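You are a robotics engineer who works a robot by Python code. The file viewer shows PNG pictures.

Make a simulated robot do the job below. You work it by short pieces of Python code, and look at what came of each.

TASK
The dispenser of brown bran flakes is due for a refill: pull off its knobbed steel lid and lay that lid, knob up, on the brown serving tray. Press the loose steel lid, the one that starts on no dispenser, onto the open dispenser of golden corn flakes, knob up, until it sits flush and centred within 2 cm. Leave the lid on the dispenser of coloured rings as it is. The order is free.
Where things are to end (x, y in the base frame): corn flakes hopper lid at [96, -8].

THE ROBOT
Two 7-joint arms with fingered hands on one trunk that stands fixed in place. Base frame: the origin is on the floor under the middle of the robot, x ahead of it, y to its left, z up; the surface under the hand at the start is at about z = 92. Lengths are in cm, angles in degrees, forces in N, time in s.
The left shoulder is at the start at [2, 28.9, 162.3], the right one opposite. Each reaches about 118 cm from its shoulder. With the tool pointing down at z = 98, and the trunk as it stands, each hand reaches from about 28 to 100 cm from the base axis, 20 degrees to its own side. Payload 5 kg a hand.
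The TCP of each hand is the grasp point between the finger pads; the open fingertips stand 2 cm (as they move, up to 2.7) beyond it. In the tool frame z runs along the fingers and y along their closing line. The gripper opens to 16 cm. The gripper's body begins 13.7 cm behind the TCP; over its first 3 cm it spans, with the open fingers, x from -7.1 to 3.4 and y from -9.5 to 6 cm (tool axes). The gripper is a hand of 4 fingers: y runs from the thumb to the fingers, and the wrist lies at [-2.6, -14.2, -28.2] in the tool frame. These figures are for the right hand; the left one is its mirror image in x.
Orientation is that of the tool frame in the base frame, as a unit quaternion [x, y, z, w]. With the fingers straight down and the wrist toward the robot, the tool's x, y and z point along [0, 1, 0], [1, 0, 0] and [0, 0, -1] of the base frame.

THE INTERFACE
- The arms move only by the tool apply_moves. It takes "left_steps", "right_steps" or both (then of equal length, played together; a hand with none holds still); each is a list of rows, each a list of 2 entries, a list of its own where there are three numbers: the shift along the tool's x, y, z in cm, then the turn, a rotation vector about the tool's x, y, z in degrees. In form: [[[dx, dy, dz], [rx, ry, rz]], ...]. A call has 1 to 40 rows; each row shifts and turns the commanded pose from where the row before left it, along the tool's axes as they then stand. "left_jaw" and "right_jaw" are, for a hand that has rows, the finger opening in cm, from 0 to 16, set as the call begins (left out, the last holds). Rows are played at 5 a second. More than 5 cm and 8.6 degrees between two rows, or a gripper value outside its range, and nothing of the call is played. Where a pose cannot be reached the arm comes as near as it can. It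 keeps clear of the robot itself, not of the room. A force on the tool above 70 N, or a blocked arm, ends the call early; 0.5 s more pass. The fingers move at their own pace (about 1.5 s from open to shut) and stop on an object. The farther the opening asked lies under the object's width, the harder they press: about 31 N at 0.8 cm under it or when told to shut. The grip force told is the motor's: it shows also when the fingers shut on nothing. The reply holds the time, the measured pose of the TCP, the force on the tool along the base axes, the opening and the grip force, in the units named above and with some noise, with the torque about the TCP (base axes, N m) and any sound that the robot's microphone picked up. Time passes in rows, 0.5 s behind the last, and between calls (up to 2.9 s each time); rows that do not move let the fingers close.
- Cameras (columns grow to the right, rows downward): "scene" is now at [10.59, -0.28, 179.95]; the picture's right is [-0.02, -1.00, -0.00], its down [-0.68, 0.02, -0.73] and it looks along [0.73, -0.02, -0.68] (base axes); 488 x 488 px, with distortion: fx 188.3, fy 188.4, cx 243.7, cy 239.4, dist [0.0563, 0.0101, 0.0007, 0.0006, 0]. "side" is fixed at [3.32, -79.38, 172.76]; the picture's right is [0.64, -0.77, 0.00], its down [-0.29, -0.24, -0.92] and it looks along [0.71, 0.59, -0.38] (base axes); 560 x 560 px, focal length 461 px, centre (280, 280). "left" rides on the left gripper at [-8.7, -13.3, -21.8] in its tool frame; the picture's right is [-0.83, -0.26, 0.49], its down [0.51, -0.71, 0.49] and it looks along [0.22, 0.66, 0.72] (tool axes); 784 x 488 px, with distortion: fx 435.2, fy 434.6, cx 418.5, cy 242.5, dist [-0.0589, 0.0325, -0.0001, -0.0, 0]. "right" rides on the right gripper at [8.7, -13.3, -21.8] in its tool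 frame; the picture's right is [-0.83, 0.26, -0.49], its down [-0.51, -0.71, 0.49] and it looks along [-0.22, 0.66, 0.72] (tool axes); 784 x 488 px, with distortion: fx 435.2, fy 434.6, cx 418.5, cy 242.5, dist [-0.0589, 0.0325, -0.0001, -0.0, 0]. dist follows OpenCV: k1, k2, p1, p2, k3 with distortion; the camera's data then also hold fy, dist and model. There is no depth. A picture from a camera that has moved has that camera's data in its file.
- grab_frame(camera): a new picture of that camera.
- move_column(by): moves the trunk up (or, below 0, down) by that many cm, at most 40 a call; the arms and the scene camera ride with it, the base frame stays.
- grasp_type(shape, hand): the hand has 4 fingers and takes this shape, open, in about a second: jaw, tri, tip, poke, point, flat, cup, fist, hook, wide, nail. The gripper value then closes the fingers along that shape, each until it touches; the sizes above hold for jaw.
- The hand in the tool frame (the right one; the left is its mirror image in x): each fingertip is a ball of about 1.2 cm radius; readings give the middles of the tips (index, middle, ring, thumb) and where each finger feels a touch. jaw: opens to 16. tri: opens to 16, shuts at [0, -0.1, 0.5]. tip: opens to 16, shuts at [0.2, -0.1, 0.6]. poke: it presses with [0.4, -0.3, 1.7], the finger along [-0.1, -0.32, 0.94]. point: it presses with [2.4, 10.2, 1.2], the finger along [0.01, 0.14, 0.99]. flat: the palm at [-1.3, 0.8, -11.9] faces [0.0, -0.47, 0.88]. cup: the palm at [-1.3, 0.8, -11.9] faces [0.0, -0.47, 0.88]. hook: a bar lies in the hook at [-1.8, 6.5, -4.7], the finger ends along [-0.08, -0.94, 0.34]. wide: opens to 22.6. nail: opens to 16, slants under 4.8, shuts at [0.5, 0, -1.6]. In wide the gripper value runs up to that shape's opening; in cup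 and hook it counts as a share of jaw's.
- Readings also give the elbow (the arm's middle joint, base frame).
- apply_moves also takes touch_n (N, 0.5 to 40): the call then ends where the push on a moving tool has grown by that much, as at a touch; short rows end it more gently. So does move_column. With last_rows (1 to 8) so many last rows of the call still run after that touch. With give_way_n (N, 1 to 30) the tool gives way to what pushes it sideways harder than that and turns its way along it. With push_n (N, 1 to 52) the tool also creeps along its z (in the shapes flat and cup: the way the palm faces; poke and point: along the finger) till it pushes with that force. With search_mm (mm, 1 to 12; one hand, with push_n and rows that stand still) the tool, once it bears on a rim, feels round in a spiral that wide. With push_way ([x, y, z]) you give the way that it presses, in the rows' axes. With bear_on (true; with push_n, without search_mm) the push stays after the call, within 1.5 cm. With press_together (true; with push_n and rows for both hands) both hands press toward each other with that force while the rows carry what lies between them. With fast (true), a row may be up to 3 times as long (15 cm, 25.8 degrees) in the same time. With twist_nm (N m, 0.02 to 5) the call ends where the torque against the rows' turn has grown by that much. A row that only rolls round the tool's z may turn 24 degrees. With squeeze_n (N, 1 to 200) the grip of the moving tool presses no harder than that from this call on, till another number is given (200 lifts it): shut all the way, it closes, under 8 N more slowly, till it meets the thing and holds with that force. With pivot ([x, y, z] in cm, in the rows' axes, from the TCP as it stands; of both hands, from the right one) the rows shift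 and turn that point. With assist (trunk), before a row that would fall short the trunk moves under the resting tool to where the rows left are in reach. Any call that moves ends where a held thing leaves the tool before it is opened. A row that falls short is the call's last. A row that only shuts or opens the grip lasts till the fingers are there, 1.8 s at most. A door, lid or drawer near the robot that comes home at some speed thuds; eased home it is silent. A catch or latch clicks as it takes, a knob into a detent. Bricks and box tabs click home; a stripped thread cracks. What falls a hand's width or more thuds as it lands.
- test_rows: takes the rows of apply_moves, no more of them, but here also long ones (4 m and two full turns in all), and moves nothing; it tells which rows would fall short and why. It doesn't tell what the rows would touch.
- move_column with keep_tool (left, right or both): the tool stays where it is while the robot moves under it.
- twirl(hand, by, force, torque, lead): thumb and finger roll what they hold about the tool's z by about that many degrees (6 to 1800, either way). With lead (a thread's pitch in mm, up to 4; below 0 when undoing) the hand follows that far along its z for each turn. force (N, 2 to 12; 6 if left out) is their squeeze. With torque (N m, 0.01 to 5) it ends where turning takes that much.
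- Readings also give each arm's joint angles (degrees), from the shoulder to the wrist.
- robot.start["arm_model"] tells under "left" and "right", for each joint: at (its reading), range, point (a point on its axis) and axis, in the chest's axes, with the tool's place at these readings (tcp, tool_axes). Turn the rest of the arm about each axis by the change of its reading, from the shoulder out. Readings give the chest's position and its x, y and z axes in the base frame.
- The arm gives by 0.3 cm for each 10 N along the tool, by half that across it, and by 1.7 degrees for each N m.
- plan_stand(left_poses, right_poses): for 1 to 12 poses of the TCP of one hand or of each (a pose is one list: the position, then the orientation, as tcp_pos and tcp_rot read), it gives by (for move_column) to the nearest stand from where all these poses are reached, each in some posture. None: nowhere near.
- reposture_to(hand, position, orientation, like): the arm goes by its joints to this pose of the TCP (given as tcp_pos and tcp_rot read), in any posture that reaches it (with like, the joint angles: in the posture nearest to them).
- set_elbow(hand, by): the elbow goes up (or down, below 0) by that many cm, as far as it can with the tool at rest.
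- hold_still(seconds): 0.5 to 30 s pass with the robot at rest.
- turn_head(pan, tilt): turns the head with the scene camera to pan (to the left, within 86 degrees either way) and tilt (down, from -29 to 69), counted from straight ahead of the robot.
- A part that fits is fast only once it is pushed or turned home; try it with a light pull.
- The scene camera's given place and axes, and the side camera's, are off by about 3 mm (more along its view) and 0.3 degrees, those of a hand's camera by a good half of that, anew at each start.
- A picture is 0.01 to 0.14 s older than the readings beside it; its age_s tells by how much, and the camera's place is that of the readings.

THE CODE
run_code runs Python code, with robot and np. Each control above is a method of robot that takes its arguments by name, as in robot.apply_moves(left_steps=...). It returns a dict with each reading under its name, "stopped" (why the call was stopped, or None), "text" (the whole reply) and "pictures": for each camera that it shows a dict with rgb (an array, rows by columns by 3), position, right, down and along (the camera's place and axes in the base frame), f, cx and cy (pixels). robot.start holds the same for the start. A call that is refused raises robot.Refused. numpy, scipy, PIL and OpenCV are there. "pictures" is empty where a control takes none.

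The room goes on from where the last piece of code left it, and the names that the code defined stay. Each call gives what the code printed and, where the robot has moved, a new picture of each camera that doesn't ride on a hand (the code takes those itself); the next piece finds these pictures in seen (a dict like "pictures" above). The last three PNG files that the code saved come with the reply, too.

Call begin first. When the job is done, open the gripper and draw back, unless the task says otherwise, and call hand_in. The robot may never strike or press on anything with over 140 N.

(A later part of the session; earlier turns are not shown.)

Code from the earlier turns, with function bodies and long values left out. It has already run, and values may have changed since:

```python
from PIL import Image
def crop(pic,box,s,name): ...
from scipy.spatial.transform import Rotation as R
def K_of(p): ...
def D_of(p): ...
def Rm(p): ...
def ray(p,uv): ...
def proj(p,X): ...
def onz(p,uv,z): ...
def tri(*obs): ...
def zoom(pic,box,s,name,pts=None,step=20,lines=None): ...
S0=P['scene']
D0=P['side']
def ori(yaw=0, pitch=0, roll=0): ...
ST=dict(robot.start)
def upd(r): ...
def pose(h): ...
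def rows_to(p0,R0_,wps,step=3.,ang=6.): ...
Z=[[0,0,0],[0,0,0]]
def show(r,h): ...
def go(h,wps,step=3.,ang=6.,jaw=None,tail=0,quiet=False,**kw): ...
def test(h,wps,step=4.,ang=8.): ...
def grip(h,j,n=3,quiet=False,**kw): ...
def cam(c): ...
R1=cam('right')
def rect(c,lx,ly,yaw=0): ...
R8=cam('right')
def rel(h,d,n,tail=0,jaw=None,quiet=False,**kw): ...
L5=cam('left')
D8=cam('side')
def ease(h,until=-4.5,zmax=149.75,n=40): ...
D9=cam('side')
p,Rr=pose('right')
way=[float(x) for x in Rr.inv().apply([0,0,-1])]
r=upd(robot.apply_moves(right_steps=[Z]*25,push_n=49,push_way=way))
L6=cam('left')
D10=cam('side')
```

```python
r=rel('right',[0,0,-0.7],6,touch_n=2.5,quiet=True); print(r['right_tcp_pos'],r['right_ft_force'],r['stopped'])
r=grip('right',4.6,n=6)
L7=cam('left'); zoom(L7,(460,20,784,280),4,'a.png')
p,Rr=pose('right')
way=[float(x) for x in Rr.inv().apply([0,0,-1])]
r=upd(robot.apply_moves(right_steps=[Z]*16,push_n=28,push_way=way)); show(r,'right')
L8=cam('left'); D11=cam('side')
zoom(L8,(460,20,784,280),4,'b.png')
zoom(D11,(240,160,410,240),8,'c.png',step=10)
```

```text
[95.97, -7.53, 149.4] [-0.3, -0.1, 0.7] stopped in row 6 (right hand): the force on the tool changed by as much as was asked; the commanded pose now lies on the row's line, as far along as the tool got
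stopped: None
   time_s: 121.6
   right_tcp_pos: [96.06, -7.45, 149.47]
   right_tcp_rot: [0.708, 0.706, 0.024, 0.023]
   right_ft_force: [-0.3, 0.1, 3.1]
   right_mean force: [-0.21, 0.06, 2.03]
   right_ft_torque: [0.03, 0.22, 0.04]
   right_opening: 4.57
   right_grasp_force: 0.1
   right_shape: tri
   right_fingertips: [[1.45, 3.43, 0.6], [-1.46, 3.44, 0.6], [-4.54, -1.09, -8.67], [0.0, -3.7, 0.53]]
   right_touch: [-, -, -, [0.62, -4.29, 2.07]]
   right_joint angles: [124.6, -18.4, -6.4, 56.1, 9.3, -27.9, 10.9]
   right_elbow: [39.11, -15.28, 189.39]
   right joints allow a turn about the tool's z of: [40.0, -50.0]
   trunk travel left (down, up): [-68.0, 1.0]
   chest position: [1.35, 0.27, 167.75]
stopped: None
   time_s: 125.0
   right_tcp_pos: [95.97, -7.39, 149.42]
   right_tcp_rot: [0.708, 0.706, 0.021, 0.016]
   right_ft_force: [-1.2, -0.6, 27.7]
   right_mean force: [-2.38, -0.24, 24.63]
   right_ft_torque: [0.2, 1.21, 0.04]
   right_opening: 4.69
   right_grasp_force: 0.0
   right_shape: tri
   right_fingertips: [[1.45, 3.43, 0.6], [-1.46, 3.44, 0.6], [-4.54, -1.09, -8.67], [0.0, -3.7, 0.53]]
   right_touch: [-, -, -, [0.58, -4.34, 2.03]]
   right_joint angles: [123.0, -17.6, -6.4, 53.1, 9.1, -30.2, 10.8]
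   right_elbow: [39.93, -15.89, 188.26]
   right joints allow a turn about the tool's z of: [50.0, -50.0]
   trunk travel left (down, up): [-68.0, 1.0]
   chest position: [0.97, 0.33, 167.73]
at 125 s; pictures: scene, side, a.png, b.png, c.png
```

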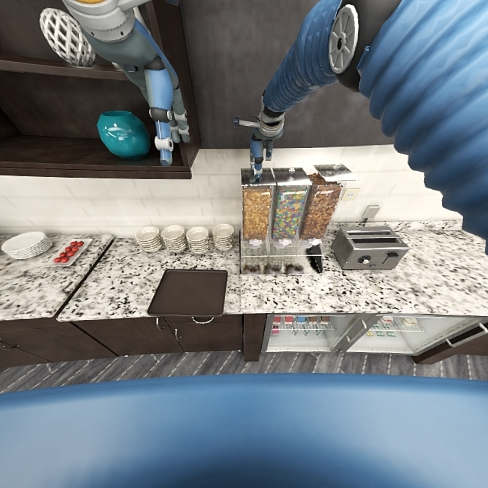

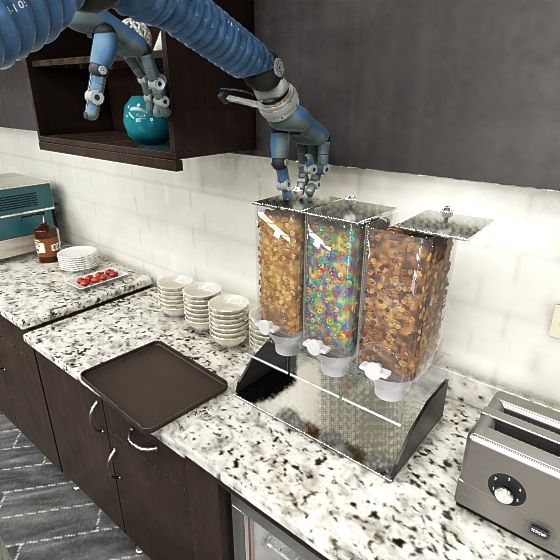

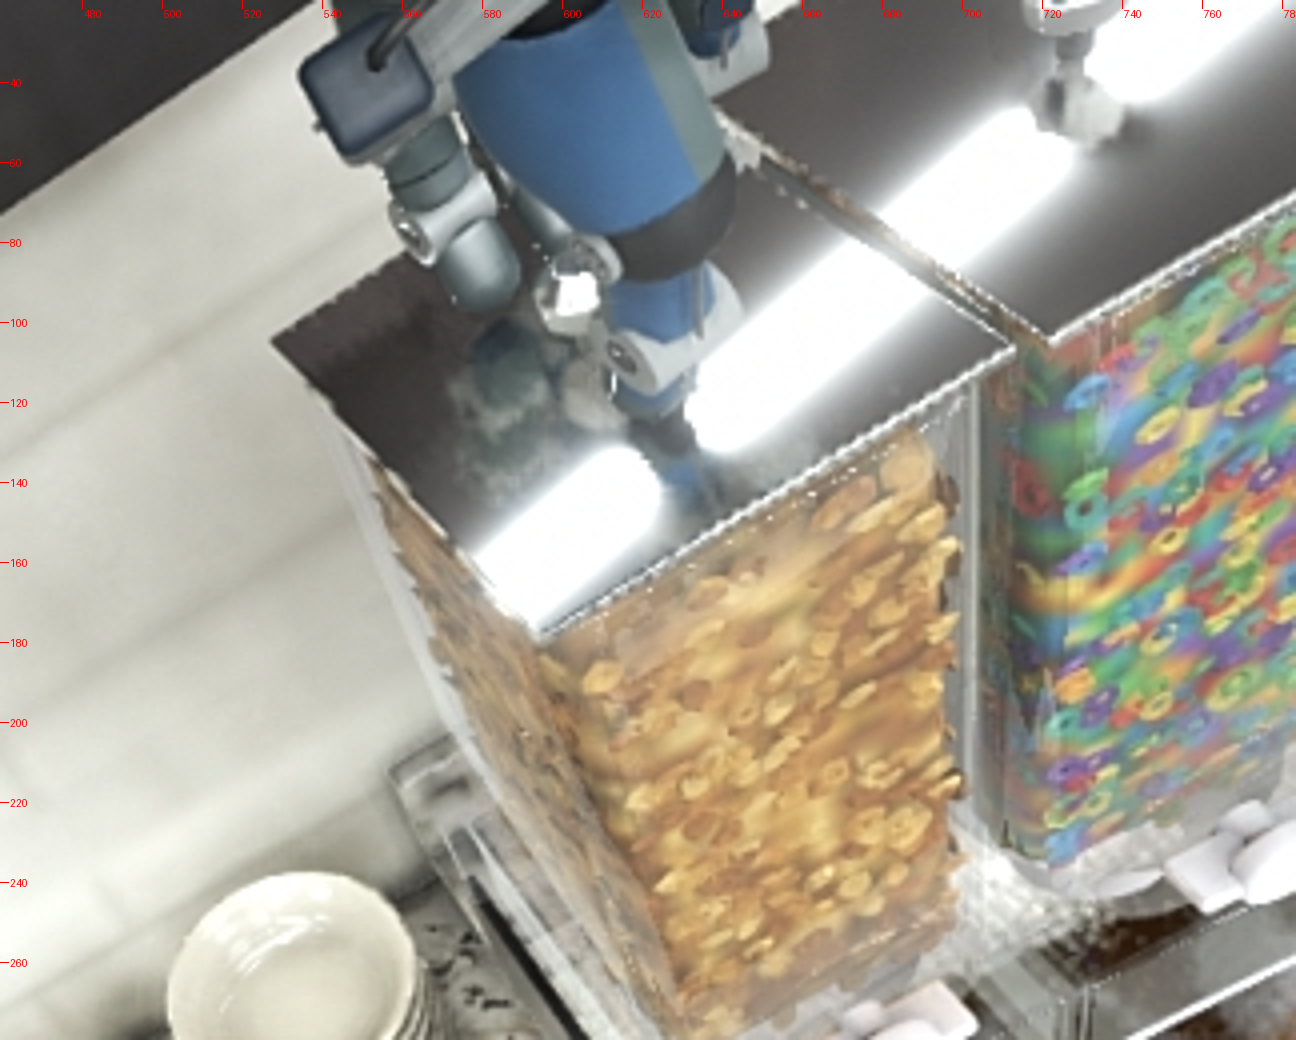

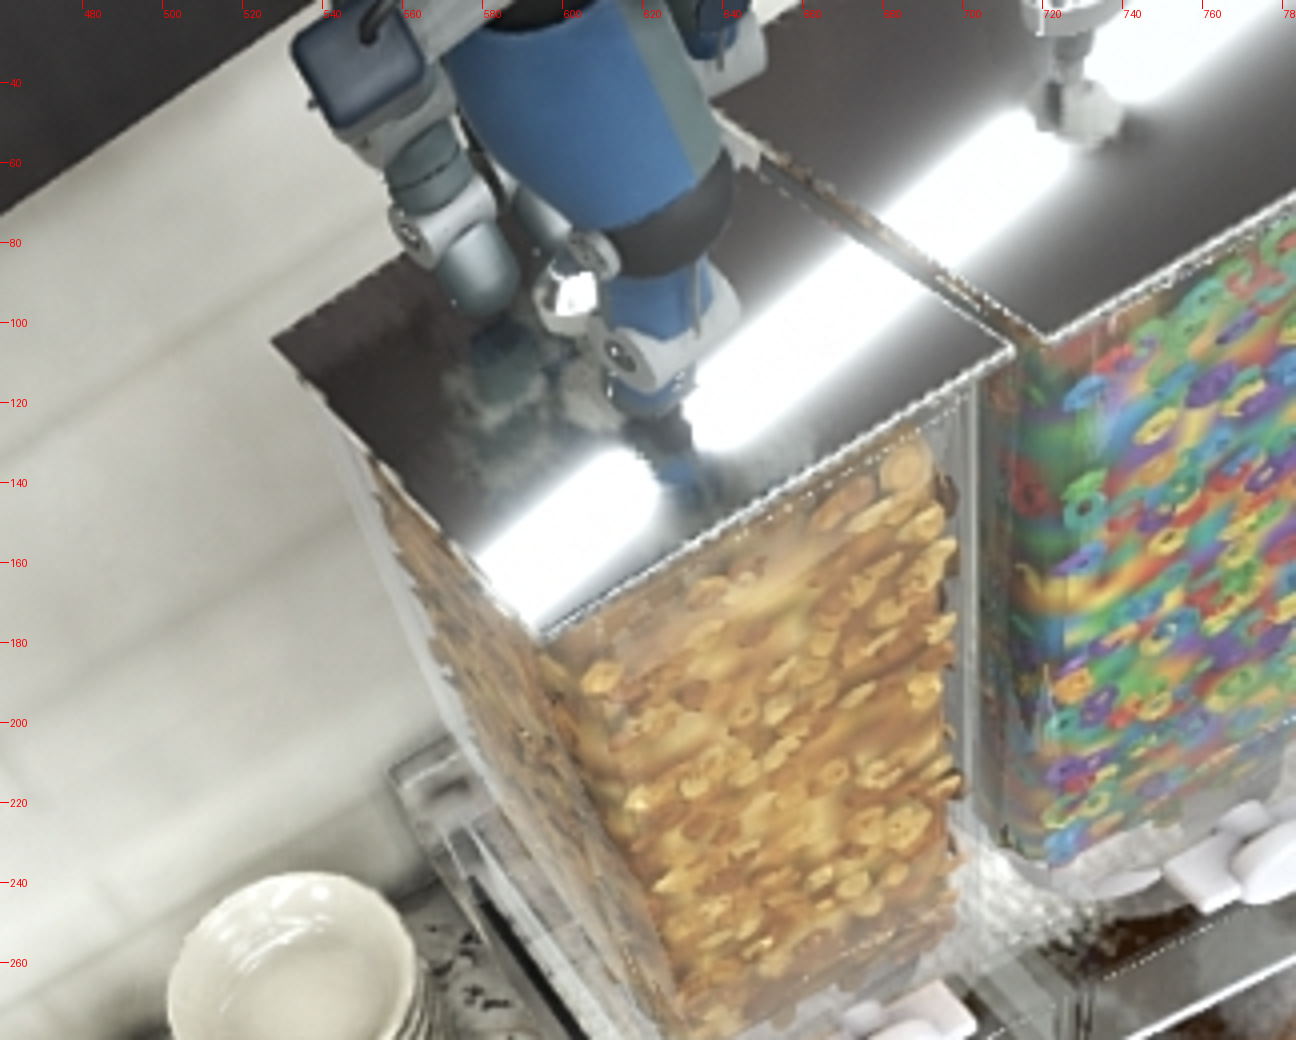

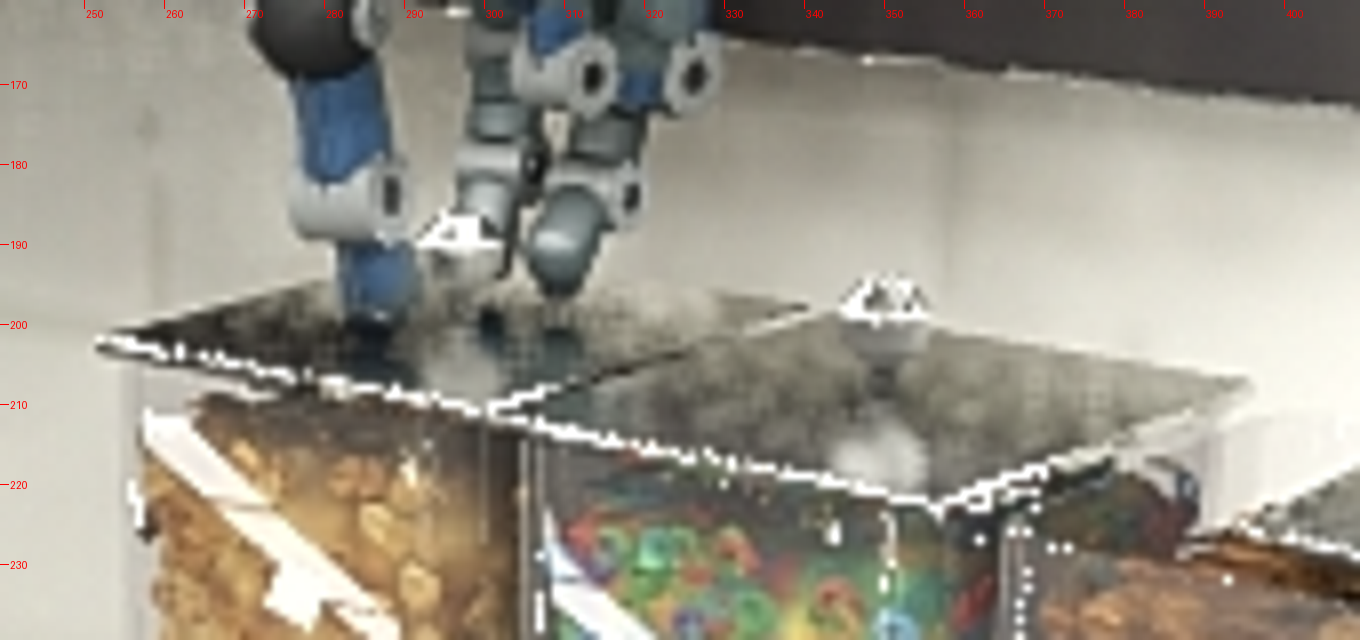

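```python
r=rel('right',[0,0,2.4],8,tail=2,quiet=True); print(r['right_tcp_pos'],r['right_ft_force'])
wps=[([96,-7.5,152.5],ori(0,5)),([96,-7.5,155.5],ori(0,9)),([86,-10,158],ori(0,9)),([76,-28,160],ori(0,9))]
test('right',wps)
r=go('right',wps,step=2,tail=2)
R14=cam('right'); L9=cam('left'); D12=cam('side')
Image.fromarray(R14['rgb']).save('a.png')
zoom(L9,(460,0,784,260),4,'b.png')
zoom(D12,(240,160,510,250),6,'c.png',step=10)
```

```text
[96.03, -7.59, 150.13] [-0.4, 0.1, 0.5]
every row is in reach
right fingertips at the last pose, as now bent (base frame): [[79.4, -26.3, 159.8], [79.4, -29.3, 159.8], [73.4, -32.3, 168.3], [72.3, -27.8, 158.8]]
stopped: None
   time_s: 132.7
   right_tcp_pos: [75.65, -28.13, 159.66]
   right_tcp_rot: [0.705, 0.705, 0.056, 0.057]
   right_ft_force: [0.3, -0.7, 0.6]
   right_mean force: [-0.48, -0.46, 0.14]
   right_ft_torque: [0.03, 0.01, 0.0]
   right_opening: 4.68
   right_grasp_force: 0.1
   right_shape: tri
   right_fingertips: [[1.45, 3.43, 0.6], [-1.46, 3.44, 0.6], [-4.54, -1.09, -8.67], [0.0, -3.7, 0.53]]
   right_joint angles: [159.1, 1.7, -1.0, 106.9, 1.7, -5.6, -3.7]
   right_elbow: [21.22, -30.29, 208.62]
   right joints allow a turn about the tool's z of: [30.0, -140.0]
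   trunk travel left (down, up): [-68.0, 1.0]
   chest position: [1.11, -0.03, 167.68]
at 133 s; pictures: scene, side, a.png, b.png, c.png
```

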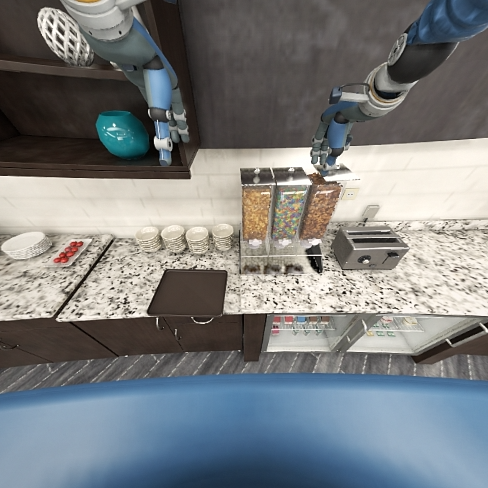

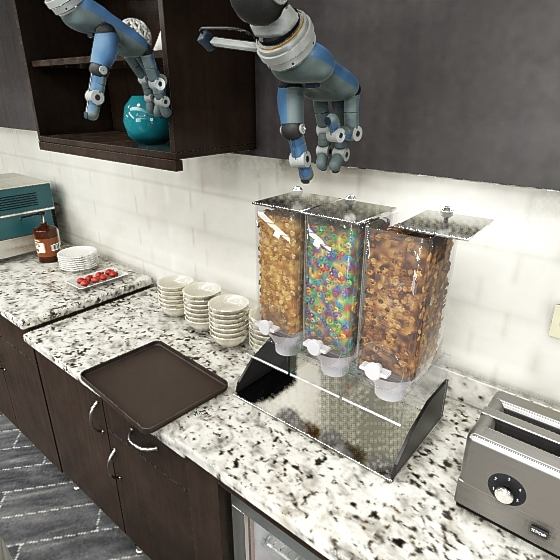

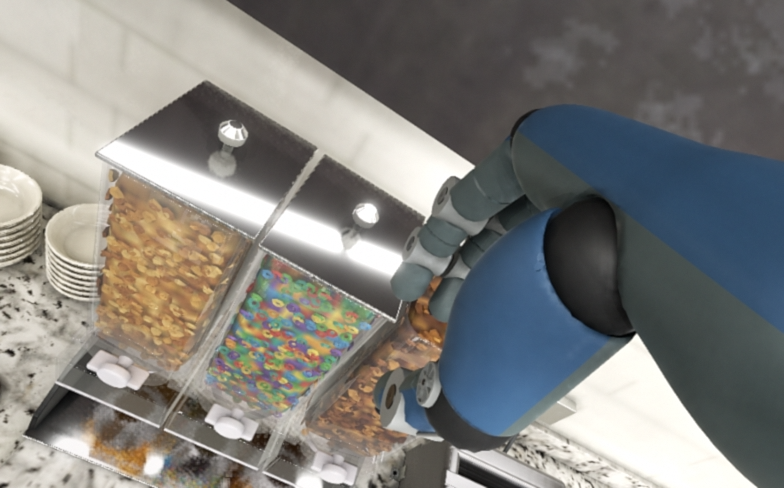

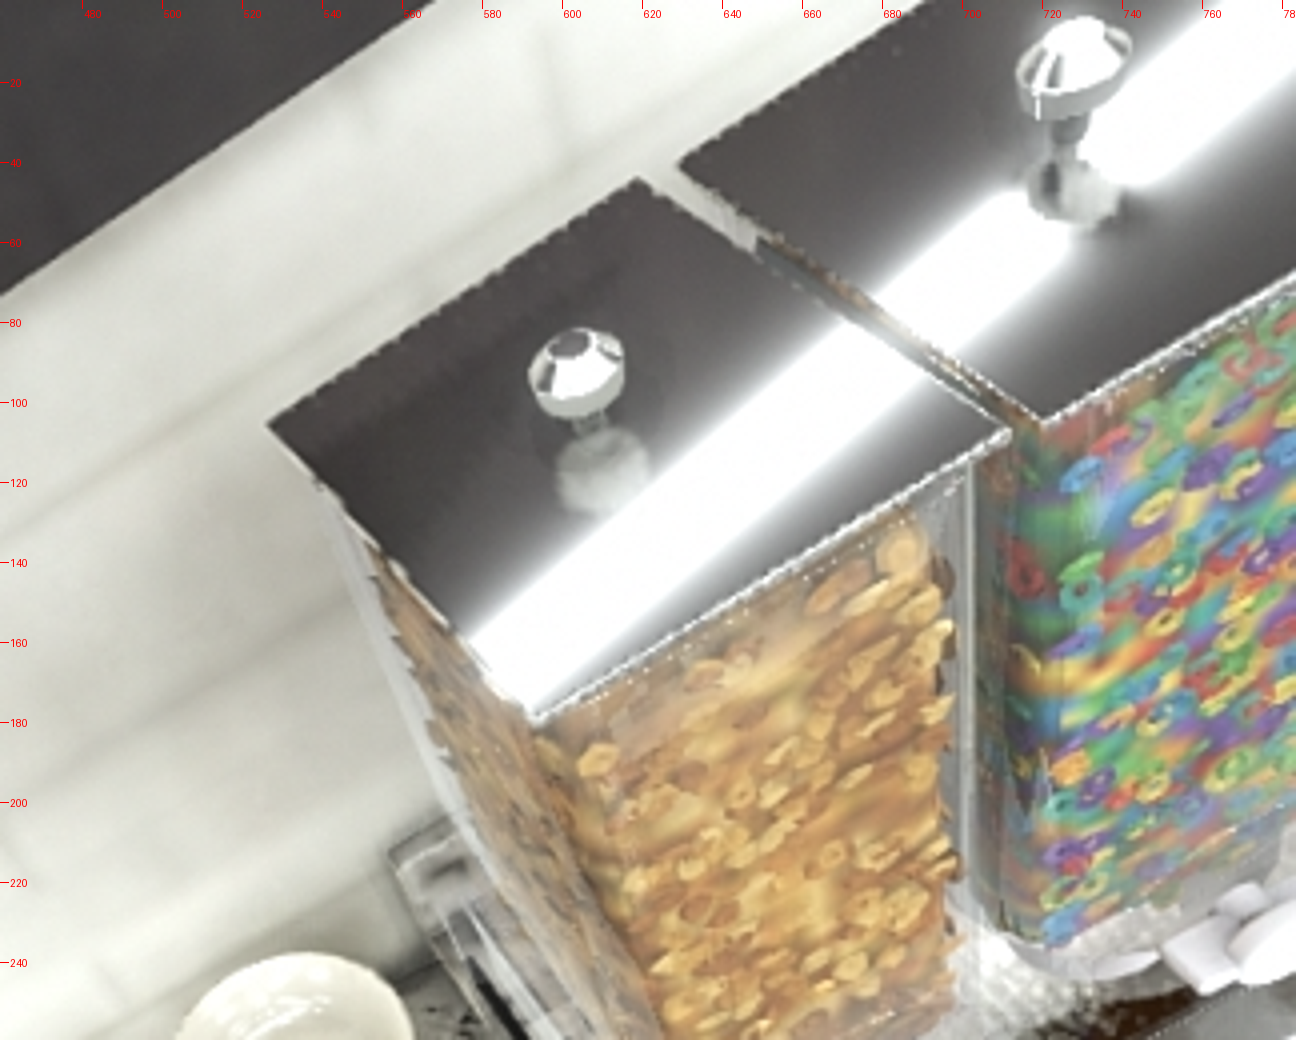

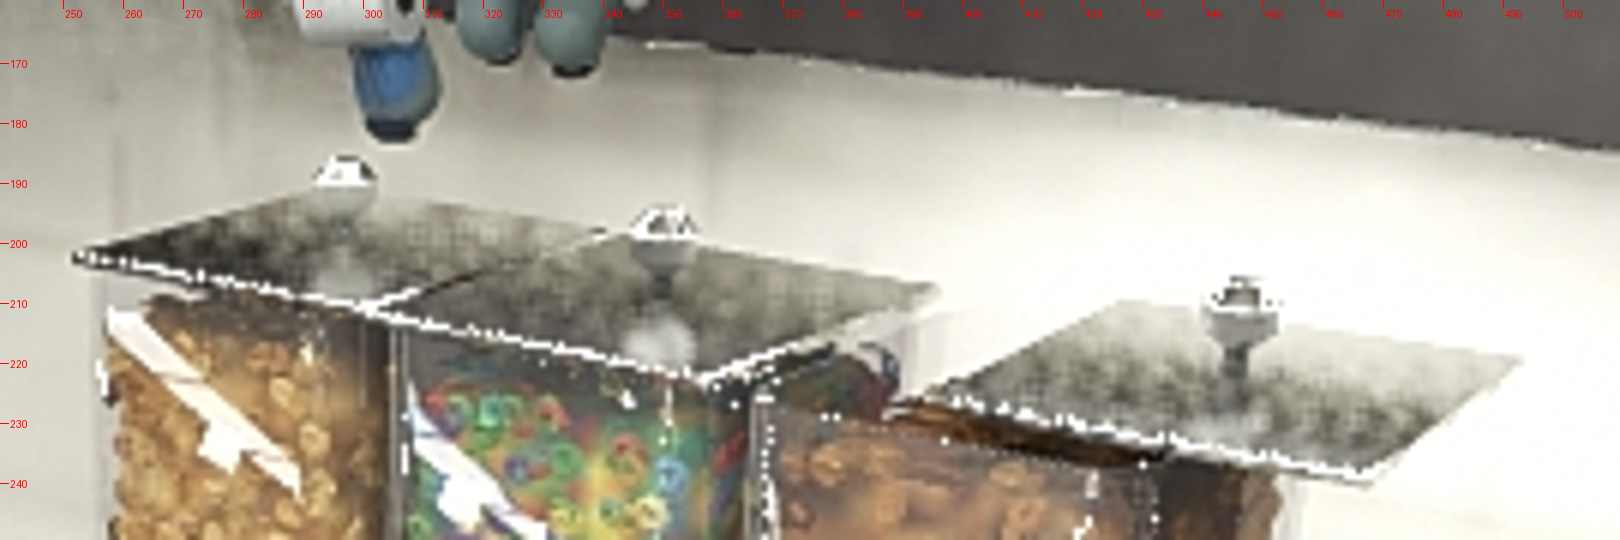

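```python
print('corn knob',tri((R14,(232.5,132)),(D12,(297,190)),(L9,(603.5,91.5))))
print('rings knob',tri((R14,(366,214)),(D12,(350.3,199)),(L9,(728,16))))
def ony(p,uv,y):
    o,d=ray(p,uv); return o+d*(y-o[1])/d[1]
# knuckle extents from the earlier side view, TCP (73.64,-38.65,160.88)
for uv,y in [((413.5,133),-43.9),((417,83),-44.2),((394,160),-40.6)]:
    print(uv,ony(D0,uv,y)-np.array([73.64,-38.65,160.88]))
print('outlet',tri((R1,(405,298)),(S0,(353.5,186))))
print('dark edge pts')
for x in (109,110,111):
    def onx(p,uv): 
        o,d=ray(p,uv); return o+d*(x-o[0])/d[0]
    print(x,onx(D12,(440,176.7)),onx(R14,(300,47)),onx(R1,(300,38)),onx(L9,(500,46)))
K=[99.6,-44.75,149.6]
for yaw in (-10,-18,-25):
  for pit in (4,6,8):
    p,Rr=pose('right')
    rr=robot.test_rows(right_steps=rows_to(p,Rr,[([88,-44,156],ori(yaw,pit+6)),([99.6,-44.75,153.8],ori(yaw,pit+4)),([99.6,-44.75,151.5],ori(yaw,pit+1)),(K,ori(yaw,pit))],3,6))
    print(yaw,pit,rr['text'].split('\n')[0][:200])
```

```text
corn knob (array([ 96.02,  -7.58, 149.55]), [0.19, 0.34, 0.31])
rings knob (array([ 95.8 , -23.46, 149.53]), [0.26, 0.33, 0.33])
(413.5, 133) [ 7.61192625 -5.25        5.0685181 ]
(417, 83) [ 6.28654183 -5.55       12.91732021]
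(394, 160) [ 7.89907761 -1.95        0.23732342]
outlet (array([119.13, -70.57, 123.18]), [0.29, 0.29])
dark edge pts
109 [109.         -38.83486249 154.3254329 ] [109.          -7.19370132 155.3086736 ] [109.         -37.33735675 159.09097074] [109.          -0.83424949 155.35319845]
110 [110.         -38.45120297 154.15099529] [110.          -6.95136982 154.82705367] [110.         -37.09228701 158.69119624] [110.          -1.01855076 154.71864413]
111 [111.         -38.06754346 153.97655767] [111.          -6.70903833 154.34543375] [111.         -36.84721726 158.29142175] [111.          -1.20285203 154.08408981]
-10 4 every row is in reach
-10 6 every row is in reach
-10 8 every row is in reach
-18 4 every row is in reach
-18 6 every row is in reach
-18 8 every row is in reach
-25 4 every row is in reach
-25 6 every row is in reach
-25 8 every row is in reach
at 133 s; pictures: scene, side
```

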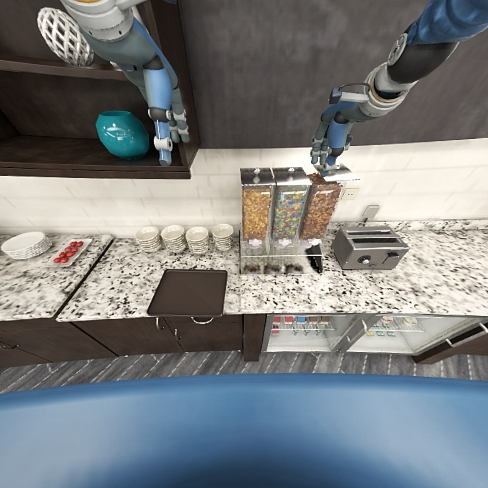

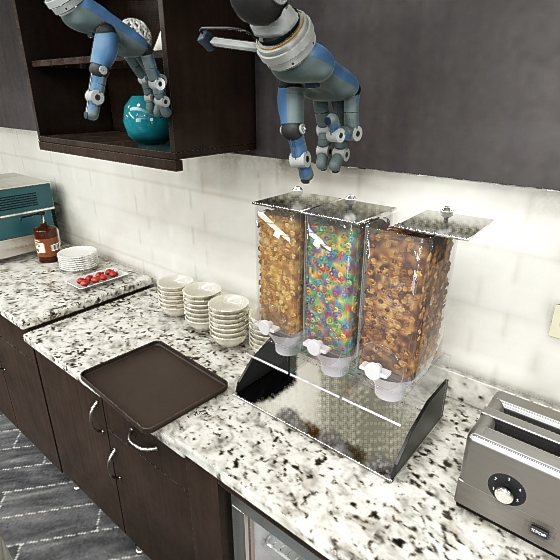

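```python
r=go('right',[([86,-44,158],ori(-14,10)),([96,-45.5,156],ori(-14,10))],step=2.5,jaw=5.0,tail=2)
R15=cam('right'); D13=cam('side')
zoom(R15,(220,160,520,460),4,'a.png',pts=[[99.6,-44.75,149.2]])
zoom(D13,(370,130,530,260),8,'c.png',step=10)
```

```text
stopped: None
   time_s: 136.3
   right_tcp_pos: [96.12, -45.13, 156.06]
   right_tcp_rot: [0.785, 0.614, 0.054, 0.067]
   right_ft_force: [0.6, -0.8, -0.8]
   right_mean force: [0.99, -0.2, -0.1]
   right_ft_torque: [0.0, 0.03, -0.03]
   right_opening: 4.96
   right_grasp_force: 0.1
   right_shape: tri
   right_fingertips: [[1.5, 3.71, 0.5], [-1.52, 3.72, 0.6], [-4.54, -1.09, -8.67], [-0.03, -3.95, 0.55]]
   right_joint angles: [131.8, 6.0, -11.1, 64.5, 4.1, -20.0, 1.0]
   right_elbow: [37.57, -34.46, 194.93]
   right joints allow a turn about the tool's z of: [60.0, -50.0]
   trunk travel left (down, up): [-68.0, 1.0]
   chest position: [1.29, -0.11, 167.75]
at 136 s; pictures: scene, side, a.png, c.png
```

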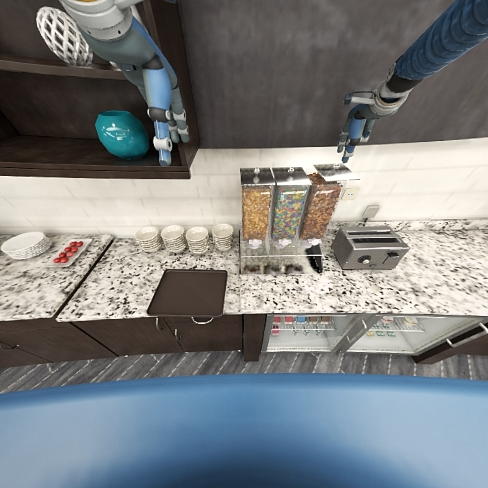

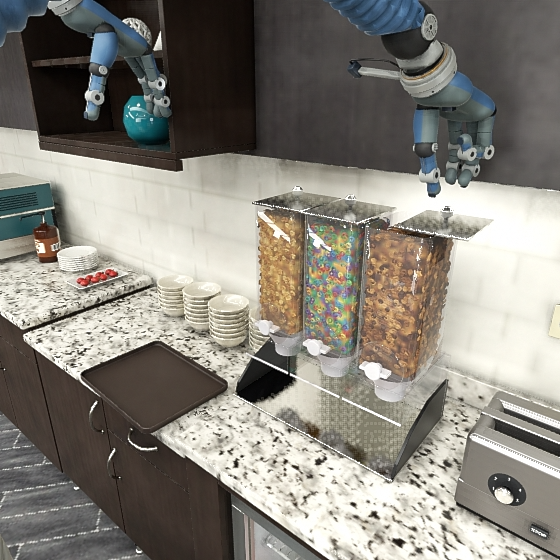

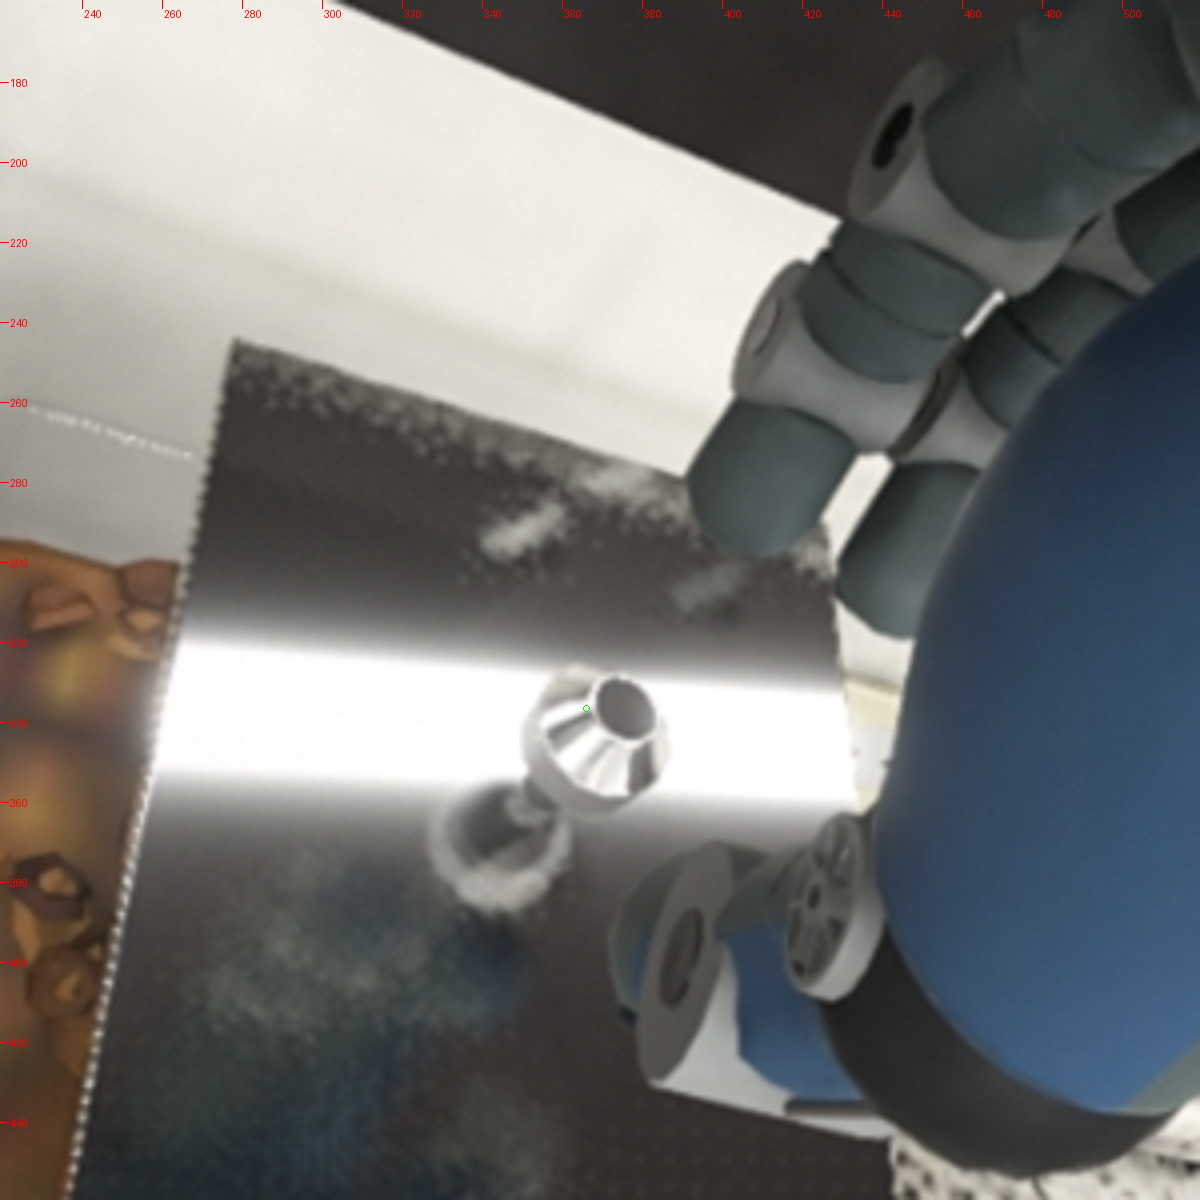

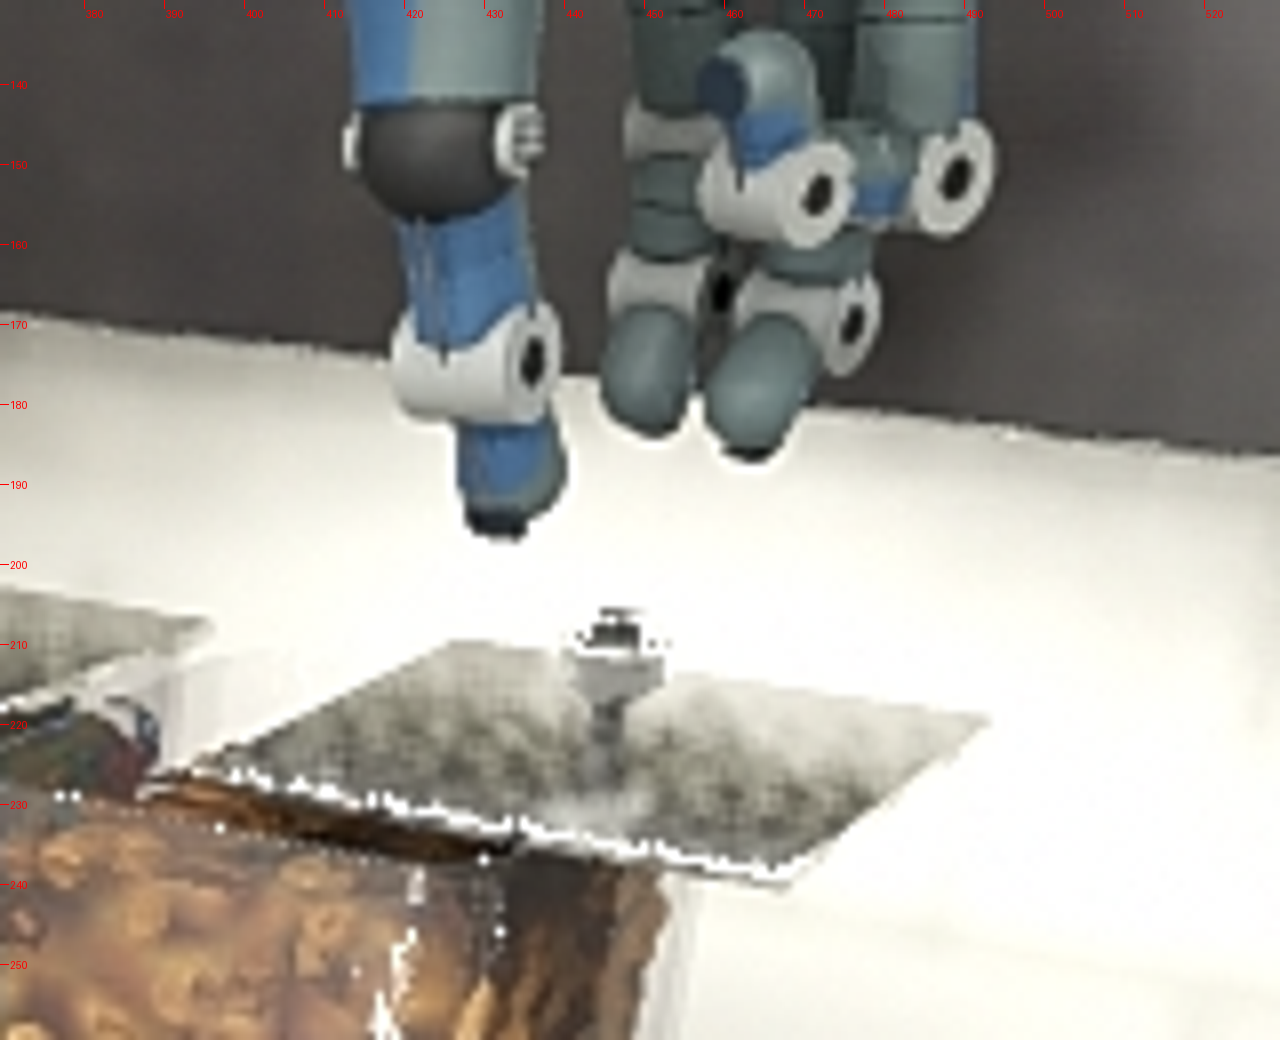

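```python
print(tri((R15,(368.5,344)),(D13,(446.7,211))),onz(R15,(368.5,344),149.3), tri((R15,(368.5,344)),(R1,(294.5,180))))
# reference: knob in tool frame at the good grasp
def totool(p,Rr,X): return Rr.inv().apply(np.array(X)-p)
print('ref',totool(np.array([68.34,-17.39,94.99]),R.from_quat([0.707,0.706,0.025,0.026]),onz(R8,(418.5,340),94.99-0.2)))
G2=ori(-14,5)
wps=[([99.1,-44.8,154.5],ori(-14,8)),([99.1,-44.8,151.5],ori(-14,5.5))]
r=go('right',wps,step=1.0,ang=2,tail=2,touch_n=3)
R16=cam('right'); D14=cam('side')
zoom(R16,(280,220,500,440),5,'a.png',pts=[[99.1,-44.8,149.3]])
zoom(D14,(370,130,530,260),8,'c.png',step=10)
```

```text
(array([ 99.07, -45.02, 149.15]), [0.02, 0.02]) [ 98.95979334 -44.92816925 149.3       ] (array([ 98.85, -44.85, 149.52]), [0.03, 0.03])
ref [-0.15948667 -0.05445654  0.19680362]
stopped: None
   time_s: 140.2
   right_tcp_pos: [99.13, -44.99, 151.62]
   right_tcp_rot: [0.787, 0.615, 0.031, 0.039]
   right_ft_force: [0.3, -0.6, 0.3]
   right_mean force: [-0.03, -0.13, -0.02]
   right_ft_torque: [-0.01, -0.01, 0.03]
   right_opening: 4.96
   right_grasp_force: 0.1
   right_shape: tri
   right_fingertips: [[1.5, 3.71, 0.5], [-1.52, 3.72, 0.6], [-4.54, -1.09, -8.67], [-0.03, -3.95, 0.55]]
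   right_joint angles: [122.7, 6.5, -10.6, 51.4, 4.4, -28.1, 2.0]
   right_elbow: [41.08, -34.54, 188.79]
   right joints allow a turn about the tool's z of: [40.0, -30.0]
   trunk travel left (down, up): [-68.0, 1.0]
   chest position: [1.42, -0.16, 167.69]
at 140 s; pictures: scene, side, a.png, c.png
```

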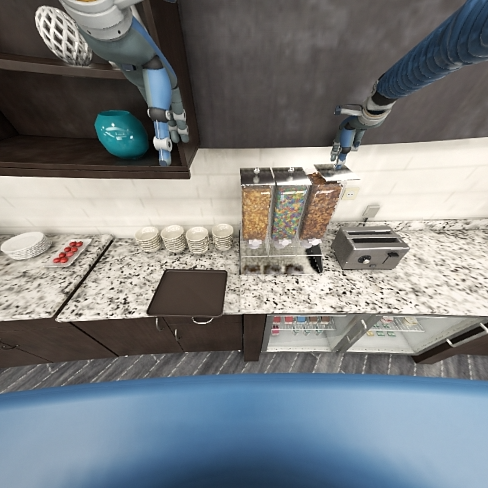

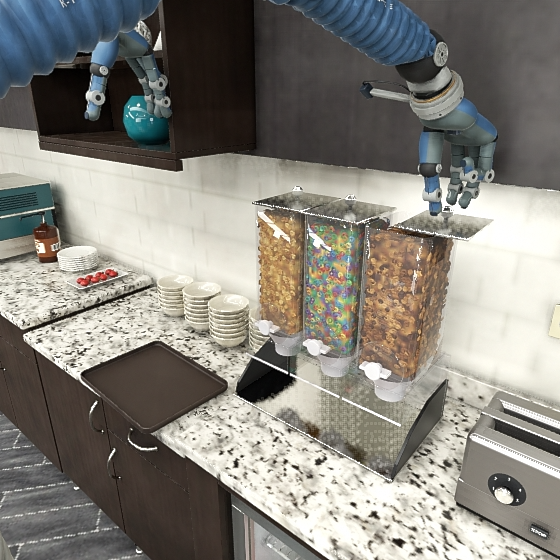

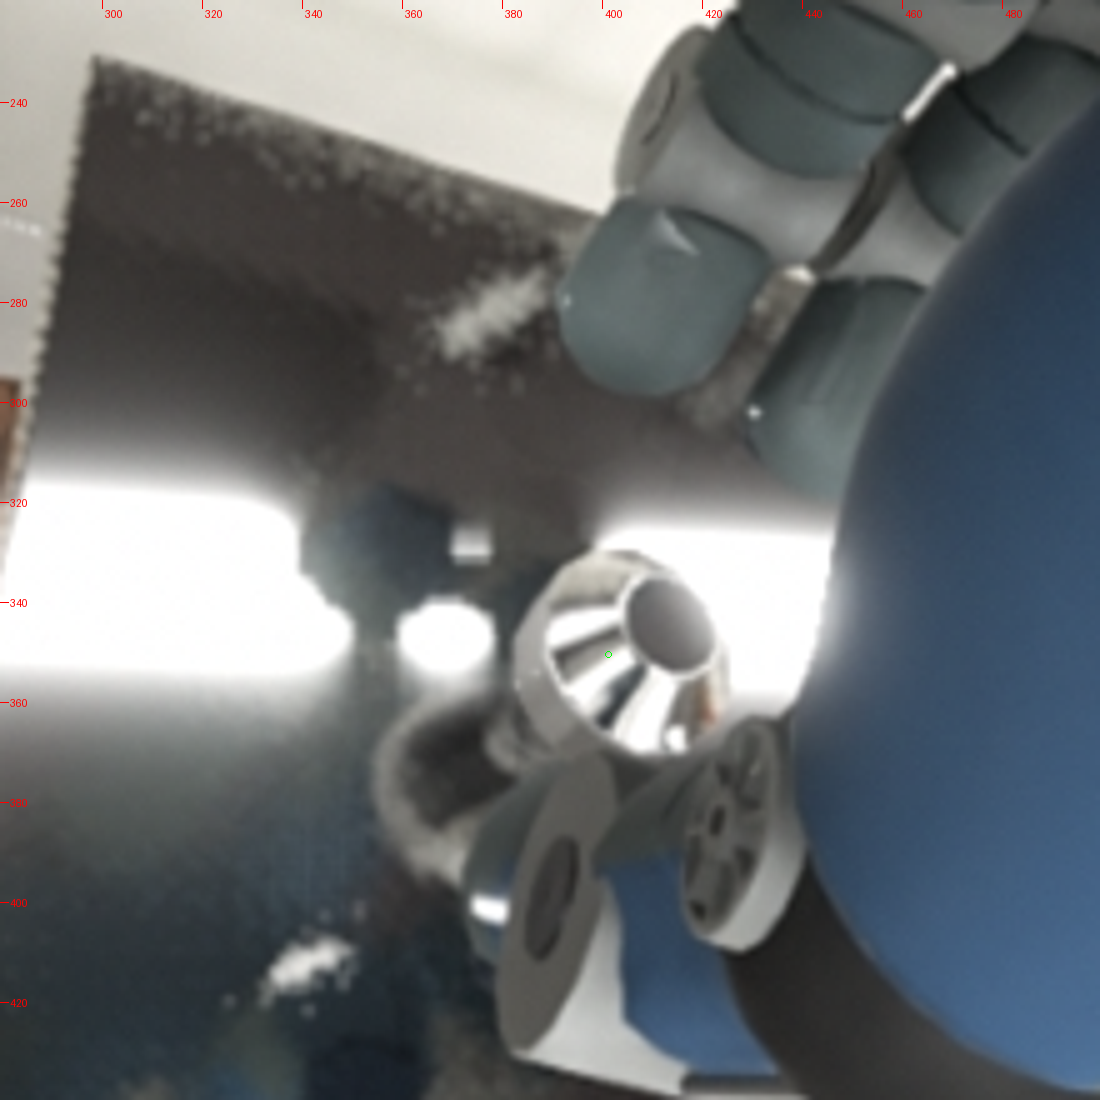

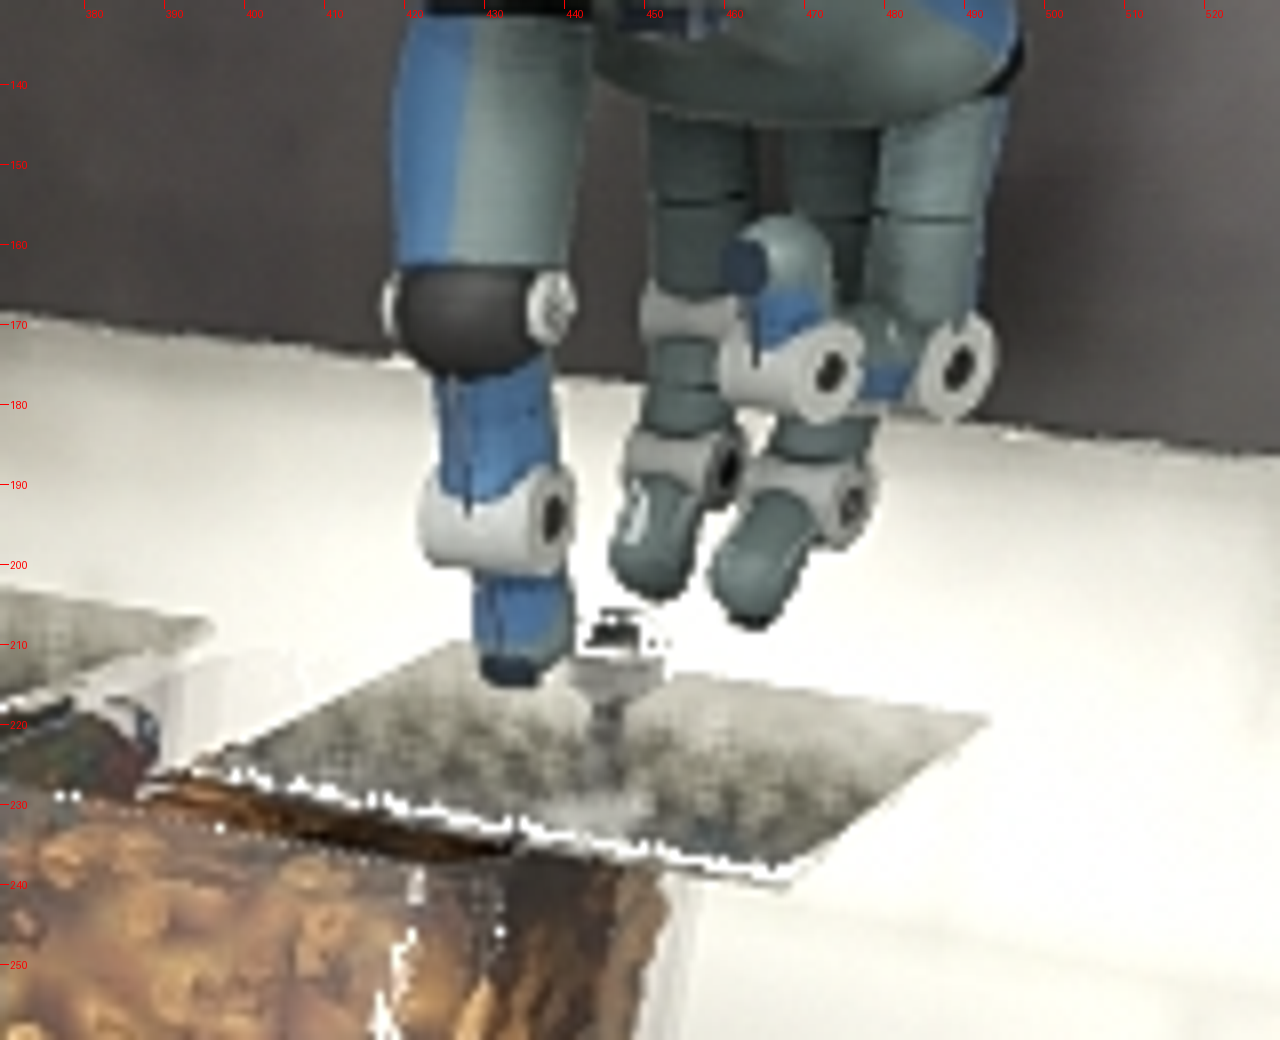

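```python
kn=onz(R16,(404,351),149.3); print(kn)
G2=ori(-14,4.5)
r=go('right',[([kn[0]+0.05,kn[1]+0.1,149.6],G2)],step=0.25,ang=2,touch_n=2,tail=1)
R17=cam('right'); D15=cam('side')
zoom(R17,(280,220,500,440),5,'a.png')
zoom(D15,(370,130,530,260),8,'c.png',step=10)
```

```text
[ 99.10678647 -45.00646133 149.3       ]
stopped: None
   time_s: 142.5
   right_tcp_pos: [99.01, -44.92, 149.54]
   right_tcp_rot: [0.787, 0.616, 0.023, 0.033]
   right_ft_force: [0.3, 0.6, 0.8]
   right_ft_torque: [0.01, 0.04, 0.02]
   right_opening: 4.96
   right_grasp_force: 0.0
   right_shape: tri
   right_fingertips: [[1.5, 3.71, 0.5], [-1.52, 3.72, 0.6], [-4.54, -1.09, -8.67], [-0.03, -3.95, 0.55]]
   right_touch: [-, -, -, [0.64, -4.46, 2.08]]
   right_joint angles: [120.9, 6.6, -10.5, 50.2, 4.3, -28.7, 2.0]
   right_elbow: [41.91, -34.56, 187.79]
   right joints allow a turn about the tool's z of: [40.0, -30.0]
   trunk travel left (down, up): [-68.0, 1.0]
   chest position: [1.42, -0.16, 167.69]
at 142 s; pictures: scene, side, a.png, c.png
```

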